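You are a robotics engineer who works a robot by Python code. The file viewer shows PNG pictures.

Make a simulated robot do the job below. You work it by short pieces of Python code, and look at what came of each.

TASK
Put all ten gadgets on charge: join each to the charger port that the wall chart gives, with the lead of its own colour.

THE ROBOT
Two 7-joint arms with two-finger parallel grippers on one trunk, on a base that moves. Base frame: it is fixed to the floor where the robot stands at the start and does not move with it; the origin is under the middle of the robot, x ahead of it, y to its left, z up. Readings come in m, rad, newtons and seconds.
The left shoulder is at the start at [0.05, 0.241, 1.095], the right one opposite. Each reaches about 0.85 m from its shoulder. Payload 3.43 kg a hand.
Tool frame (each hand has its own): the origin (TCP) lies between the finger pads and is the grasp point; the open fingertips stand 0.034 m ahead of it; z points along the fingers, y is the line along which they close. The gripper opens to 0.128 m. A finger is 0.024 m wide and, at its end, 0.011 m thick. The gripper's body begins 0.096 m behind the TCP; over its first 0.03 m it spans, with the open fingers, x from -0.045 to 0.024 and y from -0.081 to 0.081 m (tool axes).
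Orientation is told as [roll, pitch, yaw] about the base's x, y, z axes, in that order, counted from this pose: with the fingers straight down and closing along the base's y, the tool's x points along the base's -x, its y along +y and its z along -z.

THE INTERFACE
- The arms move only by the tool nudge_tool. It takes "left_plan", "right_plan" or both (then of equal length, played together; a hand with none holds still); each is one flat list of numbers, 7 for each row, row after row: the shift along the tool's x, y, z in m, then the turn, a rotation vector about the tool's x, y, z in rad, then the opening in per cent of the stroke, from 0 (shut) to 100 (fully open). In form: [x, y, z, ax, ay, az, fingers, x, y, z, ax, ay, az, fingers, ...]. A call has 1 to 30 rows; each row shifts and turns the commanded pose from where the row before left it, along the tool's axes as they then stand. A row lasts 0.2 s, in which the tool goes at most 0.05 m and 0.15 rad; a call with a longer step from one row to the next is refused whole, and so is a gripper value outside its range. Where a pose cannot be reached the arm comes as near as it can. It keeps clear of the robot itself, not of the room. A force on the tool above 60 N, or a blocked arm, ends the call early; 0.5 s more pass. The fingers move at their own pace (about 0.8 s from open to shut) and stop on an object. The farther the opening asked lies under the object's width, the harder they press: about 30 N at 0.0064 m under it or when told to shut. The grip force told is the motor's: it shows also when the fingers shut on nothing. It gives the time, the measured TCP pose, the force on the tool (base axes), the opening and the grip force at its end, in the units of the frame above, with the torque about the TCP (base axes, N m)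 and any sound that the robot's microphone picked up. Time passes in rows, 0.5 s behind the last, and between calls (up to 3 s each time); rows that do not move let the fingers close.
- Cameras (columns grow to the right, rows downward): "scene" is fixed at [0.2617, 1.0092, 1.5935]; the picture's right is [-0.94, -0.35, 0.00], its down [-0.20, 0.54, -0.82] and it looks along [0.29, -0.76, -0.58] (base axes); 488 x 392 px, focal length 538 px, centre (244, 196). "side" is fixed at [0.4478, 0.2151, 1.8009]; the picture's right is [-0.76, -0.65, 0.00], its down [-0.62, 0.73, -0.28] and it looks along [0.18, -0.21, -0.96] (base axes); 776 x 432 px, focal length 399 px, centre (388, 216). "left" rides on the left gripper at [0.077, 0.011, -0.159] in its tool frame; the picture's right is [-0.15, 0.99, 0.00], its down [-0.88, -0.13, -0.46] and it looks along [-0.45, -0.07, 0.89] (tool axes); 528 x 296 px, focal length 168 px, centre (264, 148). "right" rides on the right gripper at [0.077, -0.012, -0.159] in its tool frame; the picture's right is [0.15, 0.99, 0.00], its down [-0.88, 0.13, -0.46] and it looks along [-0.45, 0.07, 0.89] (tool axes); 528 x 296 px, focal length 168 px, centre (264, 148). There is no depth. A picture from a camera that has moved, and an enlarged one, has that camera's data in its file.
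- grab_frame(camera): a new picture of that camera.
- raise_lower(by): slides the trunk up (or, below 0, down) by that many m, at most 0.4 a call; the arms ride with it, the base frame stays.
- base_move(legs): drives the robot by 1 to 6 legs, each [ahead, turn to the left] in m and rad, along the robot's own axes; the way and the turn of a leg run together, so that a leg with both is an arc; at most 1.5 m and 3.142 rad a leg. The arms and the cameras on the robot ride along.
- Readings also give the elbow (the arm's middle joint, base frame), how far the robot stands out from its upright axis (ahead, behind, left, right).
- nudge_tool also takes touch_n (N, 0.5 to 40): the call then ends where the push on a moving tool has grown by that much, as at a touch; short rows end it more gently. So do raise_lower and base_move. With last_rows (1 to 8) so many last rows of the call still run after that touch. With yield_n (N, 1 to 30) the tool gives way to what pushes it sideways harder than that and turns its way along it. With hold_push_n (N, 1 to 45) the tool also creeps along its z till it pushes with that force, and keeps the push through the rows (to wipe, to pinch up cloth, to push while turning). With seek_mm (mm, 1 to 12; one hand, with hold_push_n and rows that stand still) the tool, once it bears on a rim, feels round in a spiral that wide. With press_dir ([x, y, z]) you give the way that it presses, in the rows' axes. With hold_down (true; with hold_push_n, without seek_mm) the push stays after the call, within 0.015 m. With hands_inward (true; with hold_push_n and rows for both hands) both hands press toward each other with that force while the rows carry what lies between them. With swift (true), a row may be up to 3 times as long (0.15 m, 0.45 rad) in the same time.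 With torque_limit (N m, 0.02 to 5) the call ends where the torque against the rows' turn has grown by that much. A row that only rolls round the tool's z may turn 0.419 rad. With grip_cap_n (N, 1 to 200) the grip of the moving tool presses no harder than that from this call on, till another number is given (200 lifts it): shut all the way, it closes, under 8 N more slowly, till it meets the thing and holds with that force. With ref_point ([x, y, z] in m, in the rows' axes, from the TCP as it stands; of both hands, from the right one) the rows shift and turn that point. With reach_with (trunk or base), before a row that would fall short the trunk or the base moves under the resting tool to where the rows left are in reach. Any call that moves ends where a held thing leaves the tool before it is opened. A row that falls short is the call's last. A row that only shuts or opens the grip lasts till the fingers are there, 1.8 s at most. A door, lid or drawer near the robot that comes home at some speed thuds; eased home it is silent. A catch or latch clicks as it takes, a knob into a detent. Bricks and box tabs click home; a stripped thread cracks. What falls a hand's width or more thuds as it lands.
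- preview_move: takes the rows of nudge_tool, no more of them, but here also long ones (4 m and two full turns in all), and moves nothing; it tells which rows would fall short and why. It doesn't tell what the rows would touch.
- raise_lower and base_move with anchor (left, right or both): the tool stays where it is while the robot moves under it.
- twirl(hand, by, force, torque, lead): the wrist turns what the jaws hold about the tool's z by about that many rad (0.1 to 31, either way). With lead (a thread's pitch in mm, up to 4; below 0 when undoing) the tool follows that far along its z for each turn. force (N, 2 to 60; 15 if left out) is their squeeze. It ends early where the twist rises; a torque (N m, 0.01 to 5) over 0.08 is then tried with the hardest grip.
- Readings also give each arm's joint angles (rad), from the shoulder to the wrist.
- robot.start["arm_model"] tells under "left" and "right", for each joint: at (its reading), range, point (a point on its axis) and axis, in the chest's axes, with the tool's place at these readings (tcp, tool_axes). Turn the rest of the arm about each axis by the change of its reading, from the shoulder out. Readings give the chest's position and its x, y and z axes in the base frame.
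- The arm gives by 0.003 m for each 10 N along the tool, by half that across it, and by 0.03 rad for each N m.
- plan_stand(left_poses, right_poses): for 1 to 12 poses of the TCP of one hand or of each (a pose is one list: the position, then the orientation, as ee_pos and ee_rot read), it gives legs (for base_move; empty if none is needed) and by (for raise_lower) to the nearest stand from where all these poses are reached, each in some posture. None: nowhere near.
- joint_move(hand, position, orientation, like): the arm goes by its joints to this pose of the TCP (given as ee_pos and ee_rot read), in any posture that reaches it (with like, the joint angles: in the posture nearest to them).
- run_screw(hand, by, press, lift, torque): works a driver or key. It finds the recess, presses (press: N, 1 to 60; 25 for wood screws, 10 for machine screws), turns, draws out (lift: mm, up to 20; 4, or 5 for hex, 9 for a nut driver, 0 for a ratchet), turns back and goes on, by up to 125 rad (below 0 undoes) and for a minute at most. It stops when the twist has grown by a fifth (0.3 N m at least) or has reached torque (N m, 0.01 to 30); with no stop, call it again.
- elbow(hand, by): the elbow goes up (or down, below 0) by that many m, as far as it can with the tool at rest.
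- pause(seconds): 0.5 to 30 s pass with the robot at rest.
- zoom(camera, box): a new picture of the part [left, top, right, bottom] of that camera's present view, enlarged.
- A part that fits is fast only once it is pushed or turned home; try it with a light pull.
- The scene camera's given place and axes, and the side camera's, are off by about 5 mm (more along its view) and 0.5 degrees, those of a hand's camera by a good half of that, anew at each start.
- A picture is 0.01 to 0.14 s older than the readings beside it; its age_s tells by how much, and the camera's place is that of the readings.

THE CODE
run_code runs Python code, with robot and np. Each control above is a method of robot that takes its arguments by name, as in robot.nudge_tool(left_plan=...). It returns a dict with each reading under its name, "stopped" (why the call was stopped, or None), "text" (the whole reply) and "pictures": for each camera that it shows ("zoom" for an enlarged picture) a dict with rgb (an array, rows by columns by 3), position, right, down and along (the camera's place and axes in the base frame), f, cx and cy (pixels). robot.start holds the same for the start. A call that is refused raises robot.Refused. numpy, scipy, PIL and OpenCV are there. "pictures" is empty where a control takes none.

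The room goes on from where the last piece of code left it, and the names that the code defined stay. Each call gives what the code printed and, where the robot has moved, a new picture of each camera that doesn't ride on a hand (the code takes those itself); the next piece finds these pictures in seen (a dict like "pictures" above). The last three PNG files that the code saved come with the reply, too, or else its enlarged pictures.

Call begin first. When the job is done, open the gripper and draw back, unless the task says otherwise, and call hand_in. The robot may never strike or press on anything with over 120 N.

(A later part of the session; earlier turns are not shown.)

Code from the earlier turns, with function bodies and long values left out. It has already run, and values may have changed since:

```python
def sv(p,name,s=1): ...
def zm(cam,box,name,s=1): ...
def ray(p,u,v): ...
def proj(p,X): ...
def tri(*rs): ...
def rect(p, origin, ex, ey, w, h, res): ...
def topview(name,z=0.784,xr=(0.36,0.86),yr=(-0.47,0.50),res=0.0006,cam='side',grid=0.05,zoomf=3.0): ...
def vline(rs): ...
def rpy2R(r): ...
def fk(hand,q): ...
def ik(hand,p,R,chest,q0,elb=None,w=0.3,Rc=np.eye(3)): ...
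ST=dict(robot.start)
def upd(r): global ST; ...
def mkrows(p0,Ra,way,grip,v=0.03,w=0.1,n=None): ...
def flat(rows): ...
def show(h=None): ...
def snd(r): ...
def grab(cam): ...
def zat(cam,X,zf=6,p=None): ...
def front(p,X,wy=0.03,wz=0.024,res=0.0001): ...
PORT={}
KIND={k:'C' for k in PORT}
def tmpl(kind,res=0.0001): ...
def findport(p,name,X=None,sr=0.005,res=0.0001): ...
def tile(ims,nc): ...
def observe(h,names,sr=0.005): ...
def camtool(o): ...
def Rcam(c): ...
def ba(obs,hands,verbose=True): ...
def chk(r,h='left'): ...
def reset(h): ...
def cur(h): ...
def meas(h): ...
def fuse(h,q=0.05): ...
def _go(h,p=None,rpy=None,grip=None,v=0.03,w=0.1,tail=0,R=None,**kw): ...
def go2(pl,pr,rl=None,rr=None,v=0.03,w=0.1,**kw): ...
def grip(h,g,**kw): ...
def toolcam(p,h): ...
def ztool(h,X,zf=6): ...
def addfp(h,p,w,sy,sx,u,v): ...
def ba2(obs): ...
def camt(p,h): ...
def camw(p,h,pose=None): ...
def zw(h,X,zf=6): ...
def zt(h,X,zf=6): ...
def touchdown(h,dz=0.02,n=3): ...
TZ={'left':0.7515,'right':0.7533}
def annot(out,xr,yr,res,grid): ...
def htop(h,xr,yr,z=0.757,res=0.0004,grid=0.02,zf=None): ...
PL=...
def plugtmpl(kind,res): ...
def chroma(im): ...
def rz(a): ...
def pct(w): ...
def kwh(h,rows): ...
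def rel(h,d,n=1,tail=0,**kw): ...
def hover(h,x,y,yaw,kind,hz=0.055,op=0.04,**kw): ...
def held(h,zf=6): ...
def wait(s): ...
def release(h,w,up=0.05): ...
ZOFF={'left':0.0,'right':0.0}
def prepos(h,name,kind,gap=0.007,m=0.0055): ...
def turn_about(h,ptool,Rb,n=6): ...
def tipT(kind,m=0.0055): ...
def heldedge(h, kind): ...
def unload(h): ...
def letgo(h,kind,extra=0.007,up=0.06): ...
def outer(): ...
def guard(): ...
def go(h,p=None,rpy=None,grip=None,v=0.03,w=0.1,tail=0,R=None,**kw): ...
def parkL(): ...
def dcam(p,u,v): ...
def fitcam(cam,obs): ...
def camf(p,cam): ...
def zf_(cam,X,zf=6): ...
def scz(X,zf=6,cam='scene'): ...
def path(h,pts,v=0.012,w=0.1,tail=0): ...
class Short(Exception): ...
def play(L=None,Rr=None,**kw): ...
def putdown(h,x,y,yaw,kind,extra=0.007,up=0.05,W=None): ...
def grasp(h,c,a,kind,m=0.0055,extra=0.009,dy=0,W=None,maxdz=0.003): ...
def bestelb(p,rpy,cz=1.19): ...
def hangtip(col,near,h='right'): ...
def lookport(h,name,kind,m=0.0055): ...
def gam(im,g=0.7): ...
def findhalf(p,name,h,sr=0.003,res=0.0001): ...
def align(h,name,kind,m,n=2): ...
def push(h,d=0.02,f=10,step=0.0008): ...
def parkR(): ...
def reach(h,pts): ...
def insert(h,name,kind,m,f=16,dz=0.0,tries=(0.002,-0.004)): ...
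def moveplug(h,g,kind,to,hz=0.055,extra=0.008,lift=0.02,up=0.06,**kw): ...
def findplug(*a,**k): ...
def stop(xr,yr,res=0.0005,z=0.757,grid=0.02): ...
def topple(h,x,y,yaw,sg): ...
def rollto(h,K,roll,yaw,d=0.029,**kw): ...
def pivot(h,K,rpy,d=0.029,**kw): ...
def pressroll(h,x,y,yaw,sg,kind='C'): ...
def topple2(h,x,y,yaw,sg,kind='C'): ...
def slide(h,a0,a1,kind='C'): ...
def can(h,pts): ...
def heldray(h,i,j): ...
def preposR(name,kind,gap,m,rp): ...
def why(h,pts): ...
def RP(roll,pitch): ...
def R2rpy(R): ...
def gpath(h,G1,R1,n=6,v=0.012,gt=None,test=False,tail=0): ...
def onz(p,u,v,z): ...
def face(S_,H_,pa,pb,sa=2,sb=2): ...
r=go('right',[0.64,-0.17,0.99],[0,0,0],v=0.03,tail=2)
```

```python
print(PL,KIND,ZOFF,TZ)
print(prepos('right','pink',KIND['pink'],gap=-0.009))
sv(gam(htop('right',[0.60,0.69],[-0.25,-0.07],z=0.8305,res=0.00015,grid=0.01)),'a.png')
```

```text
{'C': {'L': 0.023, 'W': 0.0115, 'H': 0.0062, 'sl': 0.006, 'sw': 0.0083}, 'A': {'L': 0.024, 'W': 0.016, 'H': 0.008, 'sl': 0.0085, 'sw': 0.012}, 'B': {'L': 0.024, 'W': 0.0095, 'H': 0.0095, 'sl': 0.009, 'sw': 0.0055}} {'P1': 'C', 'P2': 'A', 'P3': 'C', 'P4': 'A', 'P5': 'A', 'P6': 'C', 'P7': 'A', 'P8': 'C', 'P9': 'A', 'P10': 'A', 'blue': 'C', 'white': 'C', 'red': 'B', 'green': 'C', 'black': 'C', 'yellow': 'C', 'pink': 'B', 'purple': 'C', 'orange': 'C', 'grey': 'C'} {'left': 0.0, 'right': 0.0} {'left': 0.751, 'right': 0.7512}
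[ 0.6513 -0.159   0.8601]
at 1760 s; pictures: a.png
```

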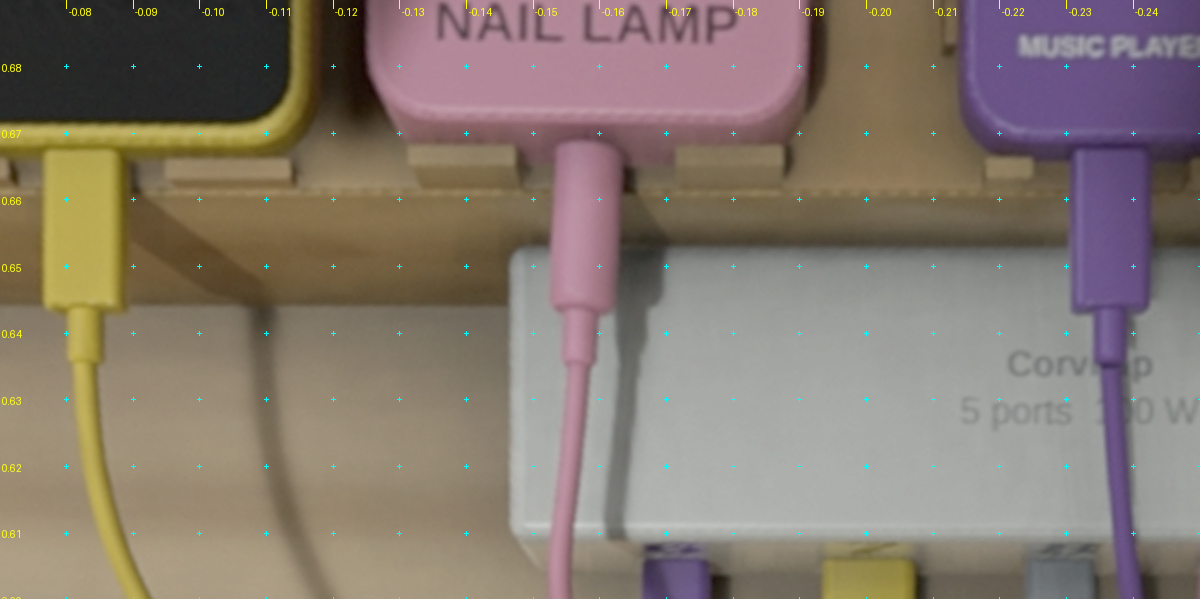

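```python
h='right'
grip(h,pct(0.018))
go(h,[0.650,-0.158,0.91],[0,0,0],v=0.02)
go(h,[0.650,-0.158,0.878],[0,0,0],v=0.008,tail=2)
print(ST['right_ee_pos'],ST['right_gripper_width'],ST['right_force'])
sv(gam(held(h)),'a.png',1.5)
sv(scz(PORT['pink']+[-0.01,0,0.0],6),'b.png',2)
```

```text
[0.6515, -0.1596, 0.8788] 0.0181 [0.9, 0.4, -0.3]
at 1766 s; pictures: scene, side, a.png, b.png
```

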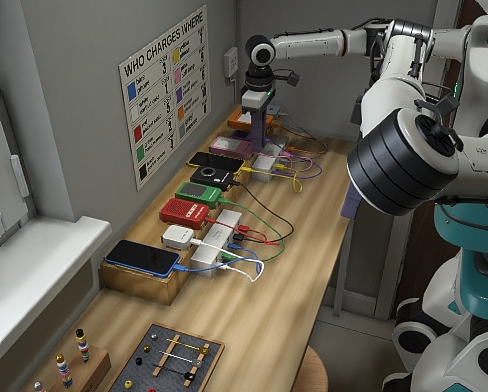

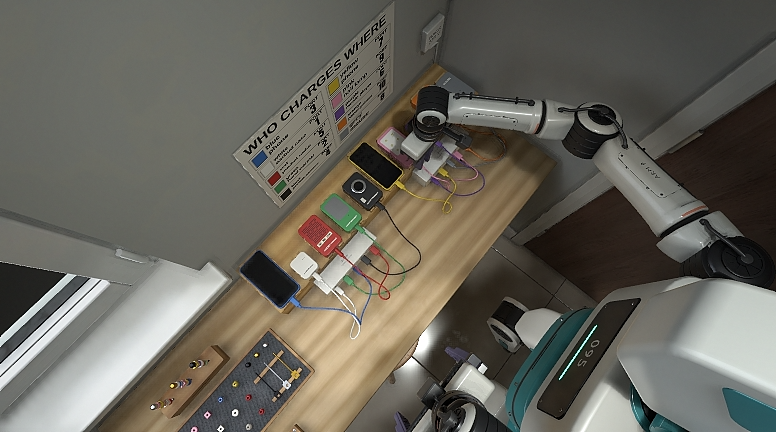

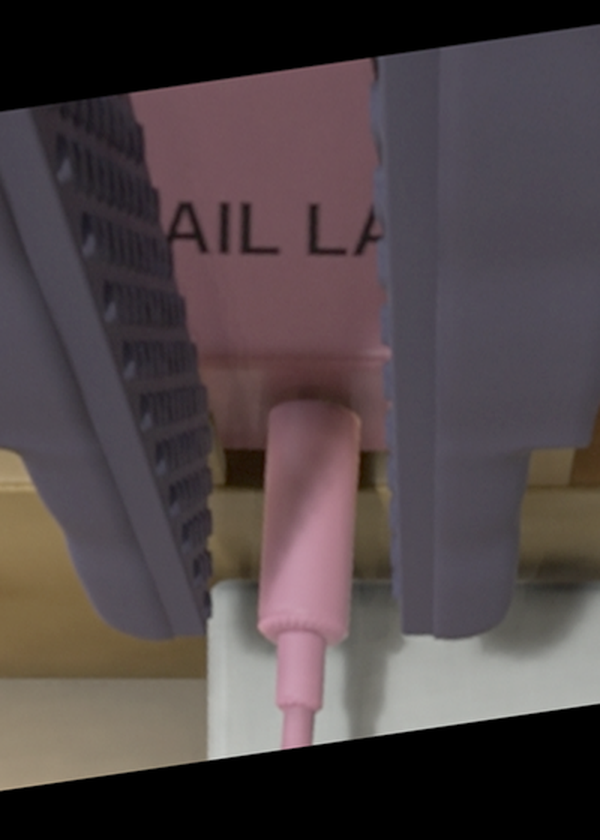

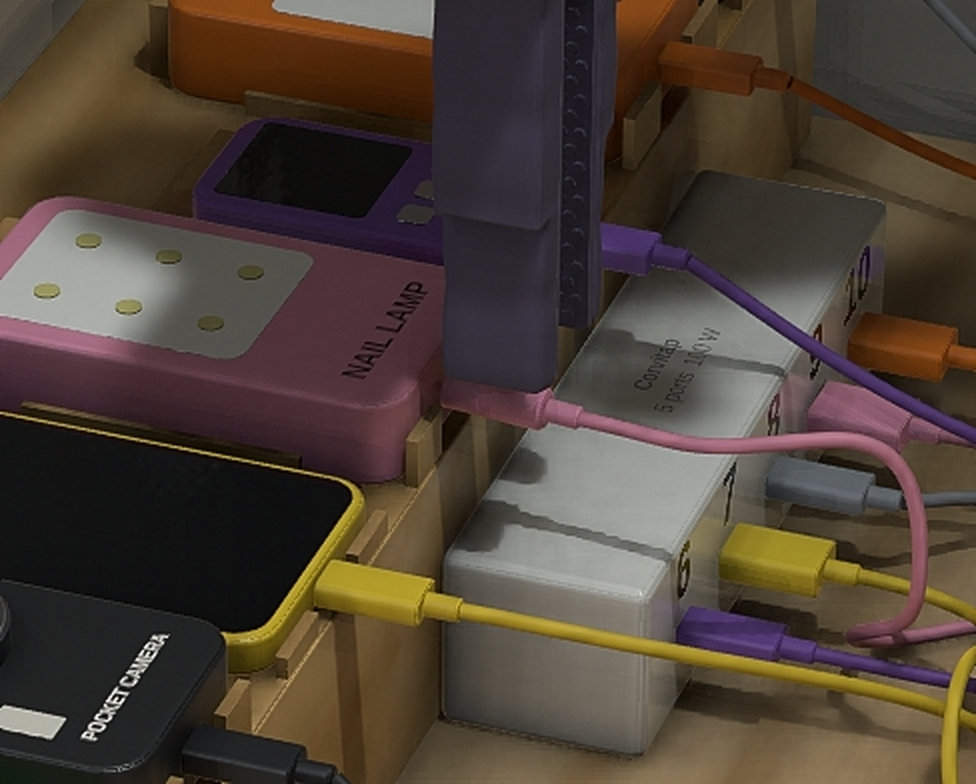

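```python
r=rel(h,[0,0,-0.0175],12,tail=1,touch_n=4); print(r['stopped'],ST['right_ee_pos'],ST['right_force'])
i0=held(h)
if not r['stopped']:
    r=grip(h,0); print('grip',ST['right_gripper_width'],ST['right_force'],[l for l in r['text'].split('\n') if l.startswith('heard')])
    i1=held(h)
    push(h,0.008,15)
    i2=held(h)
    sv(gam(np.hstack([i0,i1,i2])),'a.png',1.2)
else: sv(gam(i0),'a.png',1.5)
```

```text
None [0.652, -0.1593, 0.861] [0.6, -0.5, 0.2]
grip 0.0085 [-1.0, -1.2, 0.4] []
  est off right [-0.0053  0.0004  0.0005] [0.0006 0.0154 0.0003]
push: went [0.0027 0.0004 0.0005] F [-13.4, -0.9, 2.4] [] no stop
at 1772 s; pictures: scene, side, a.png
```

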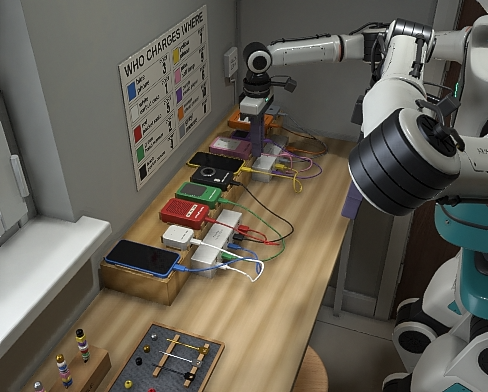

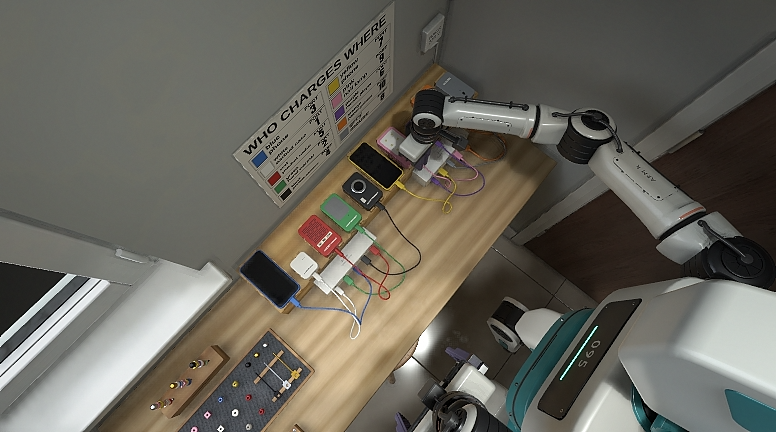

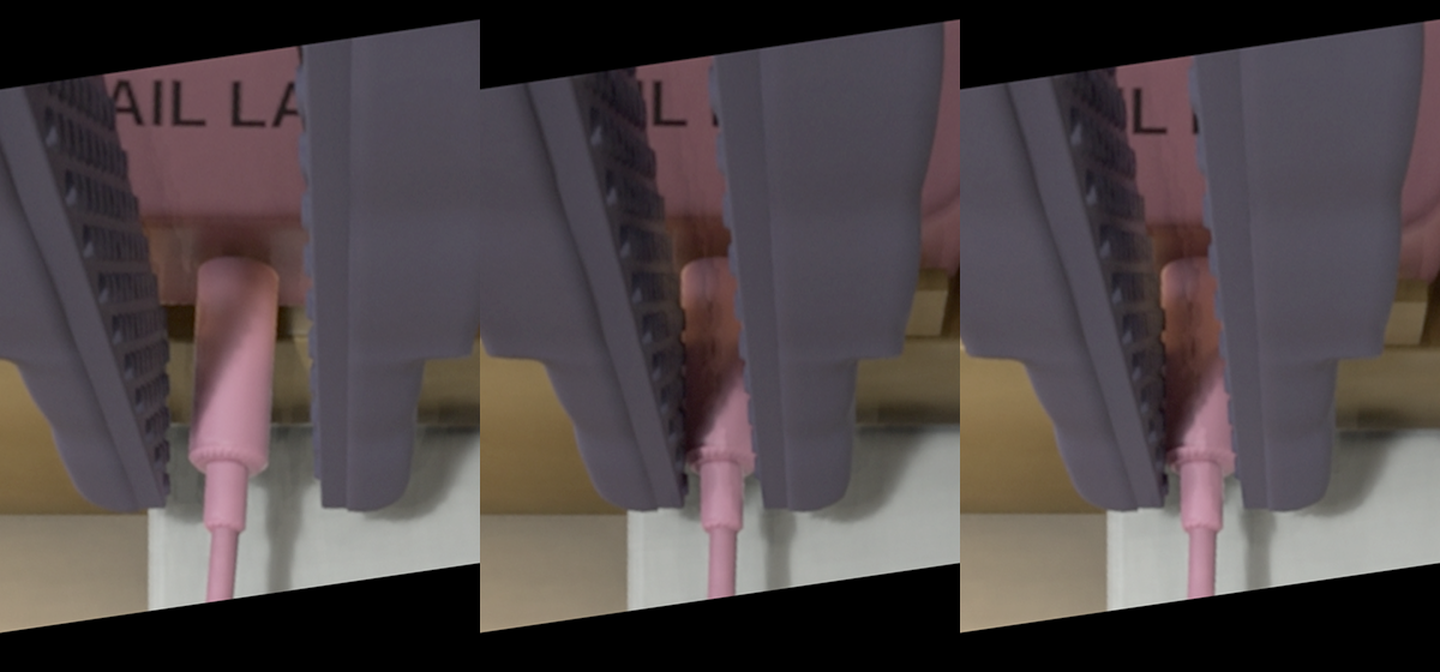

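```python
im=letgo(h,'B')
go(h,[0.645,-0.16,0.99],[0,0,0],v=0.03)
grip(h,100)
upd(robot.pause(seconds=3))
sv(gam(htop('right',[0.56,0.69],[-0.42,-0.06],z=0.8305,res=0.00025,grid=0)),'a.png')
r=go(h,[0.58,-0.10,1.10],[0,0,0],v=0.03,tail=2)
print(r['stopped'],ST['right_ee_pos'],ST['right_elbow'],ST['right_gripper_width'],ST['left_gripper_width'])
sv(scz(PORT['purple']+[-0.02,0,-0.02],4),'b.png',2.5)
sv(scz(PORT['P3']+[0.02,0,0.02],3),'c.png',2.5)
```

```text
unloaded [-2.2, -0.1, -1.0] [0.653, -0.1584, 0.861]
None [0.5806, -0.1001, 1.0989] [0.3847, -0.3146, 1.2574] 0.1274 0.1278
at 1787 s; pictures: scene, side, a.png, b.png, c.png
```

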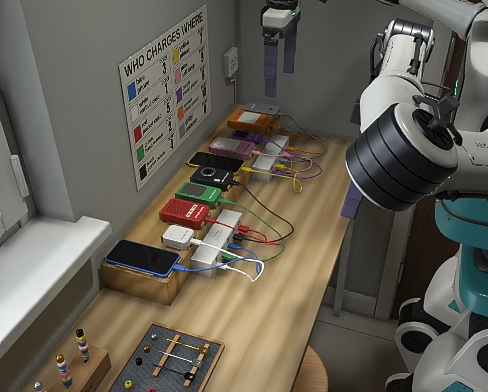

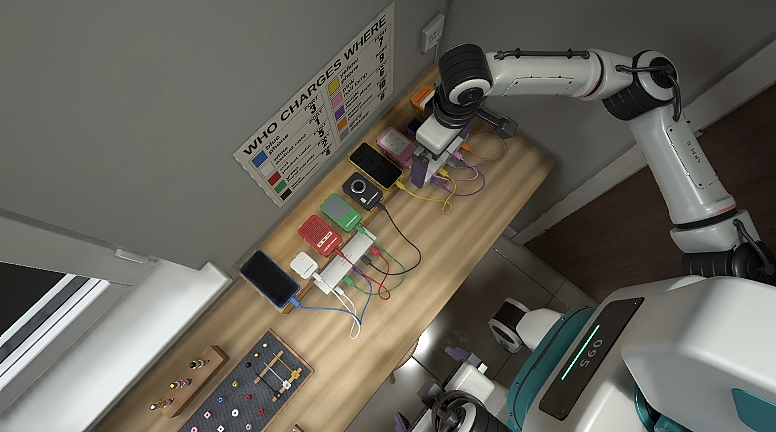

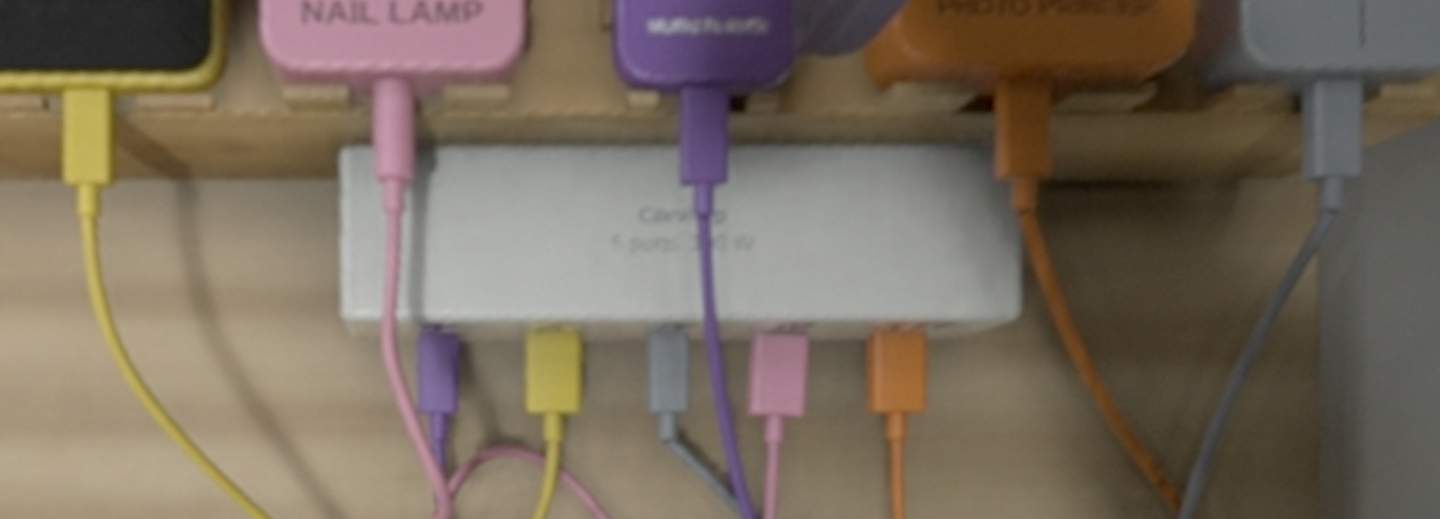

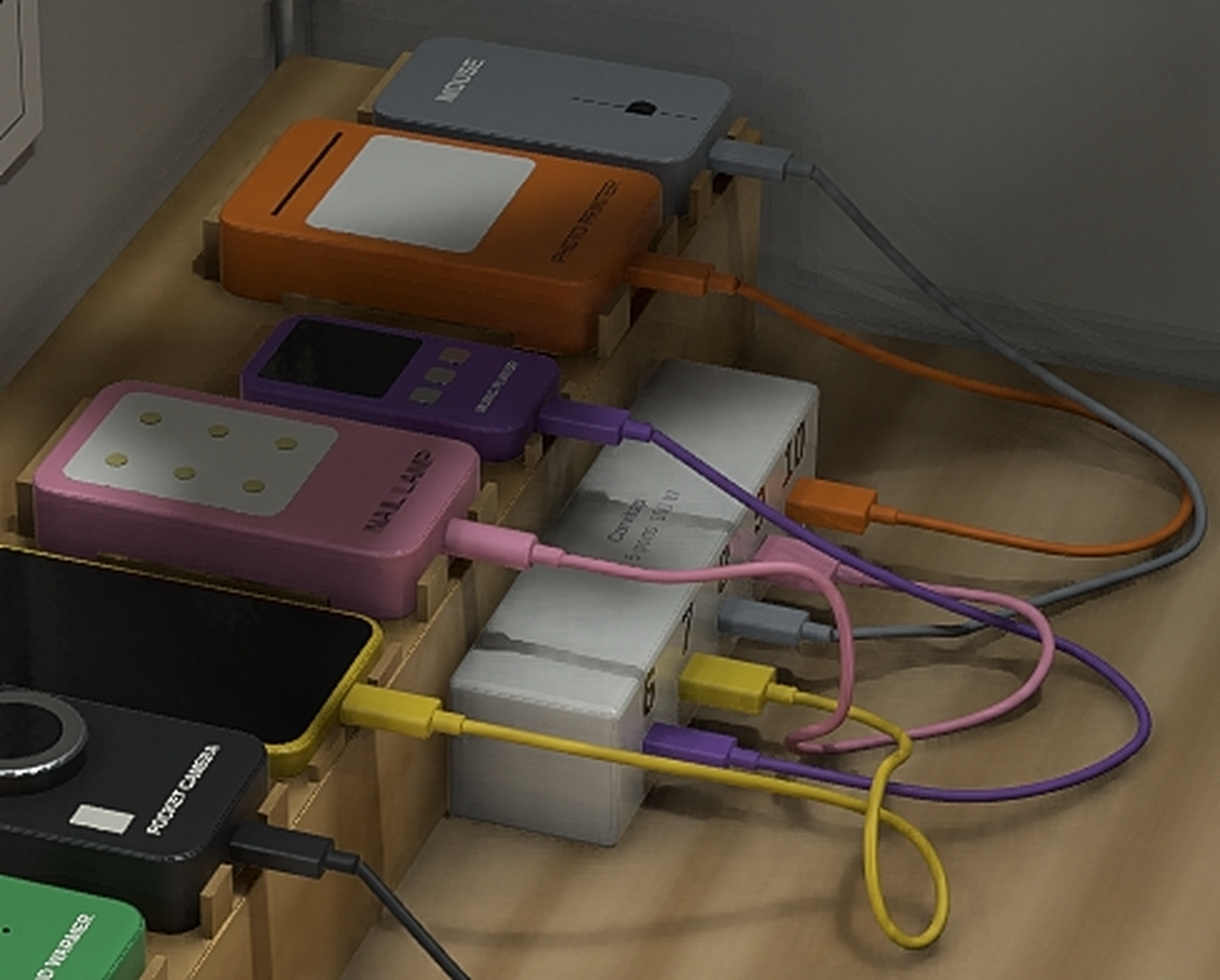

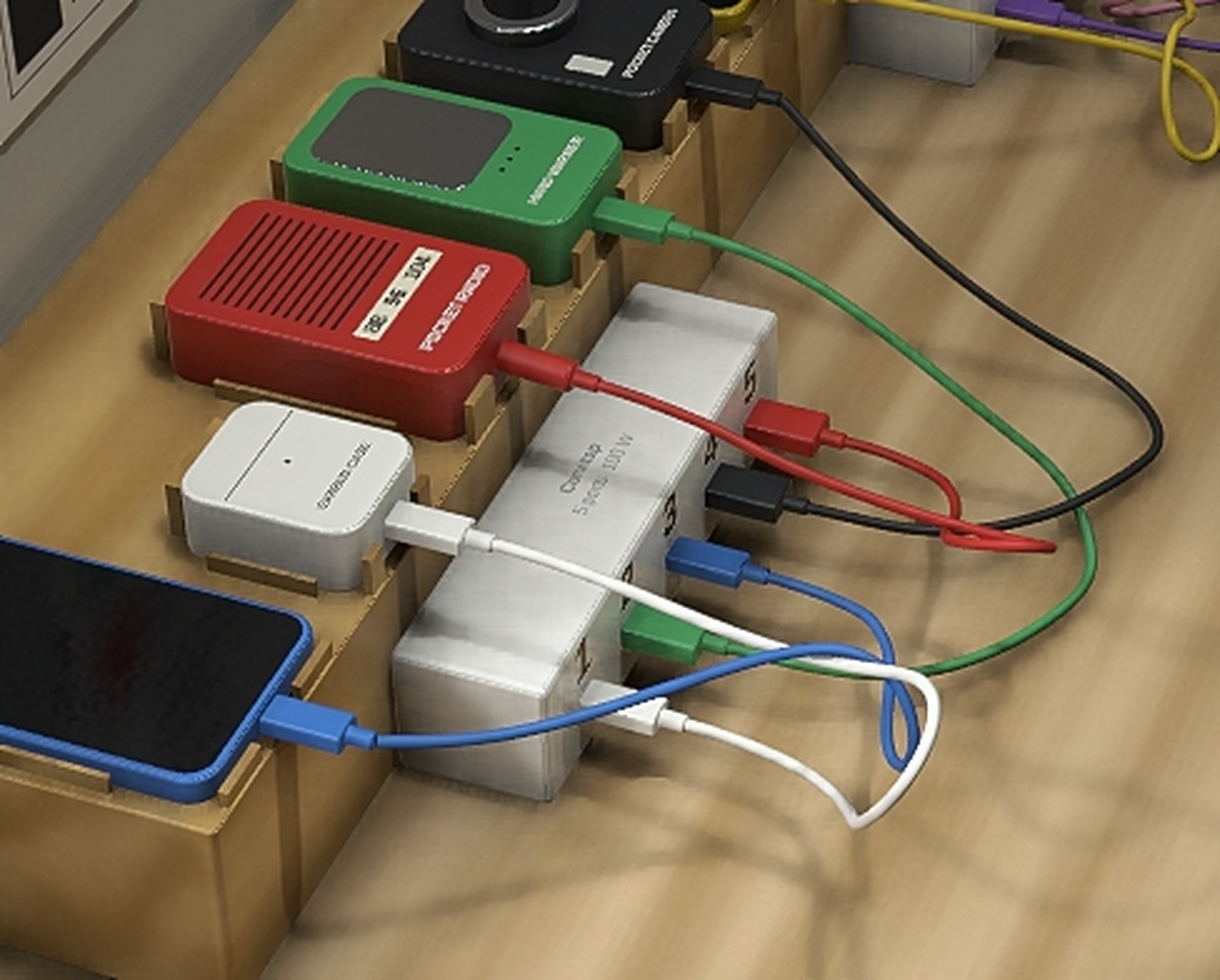

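Request:
hand_in()

```text
Handed in.
```

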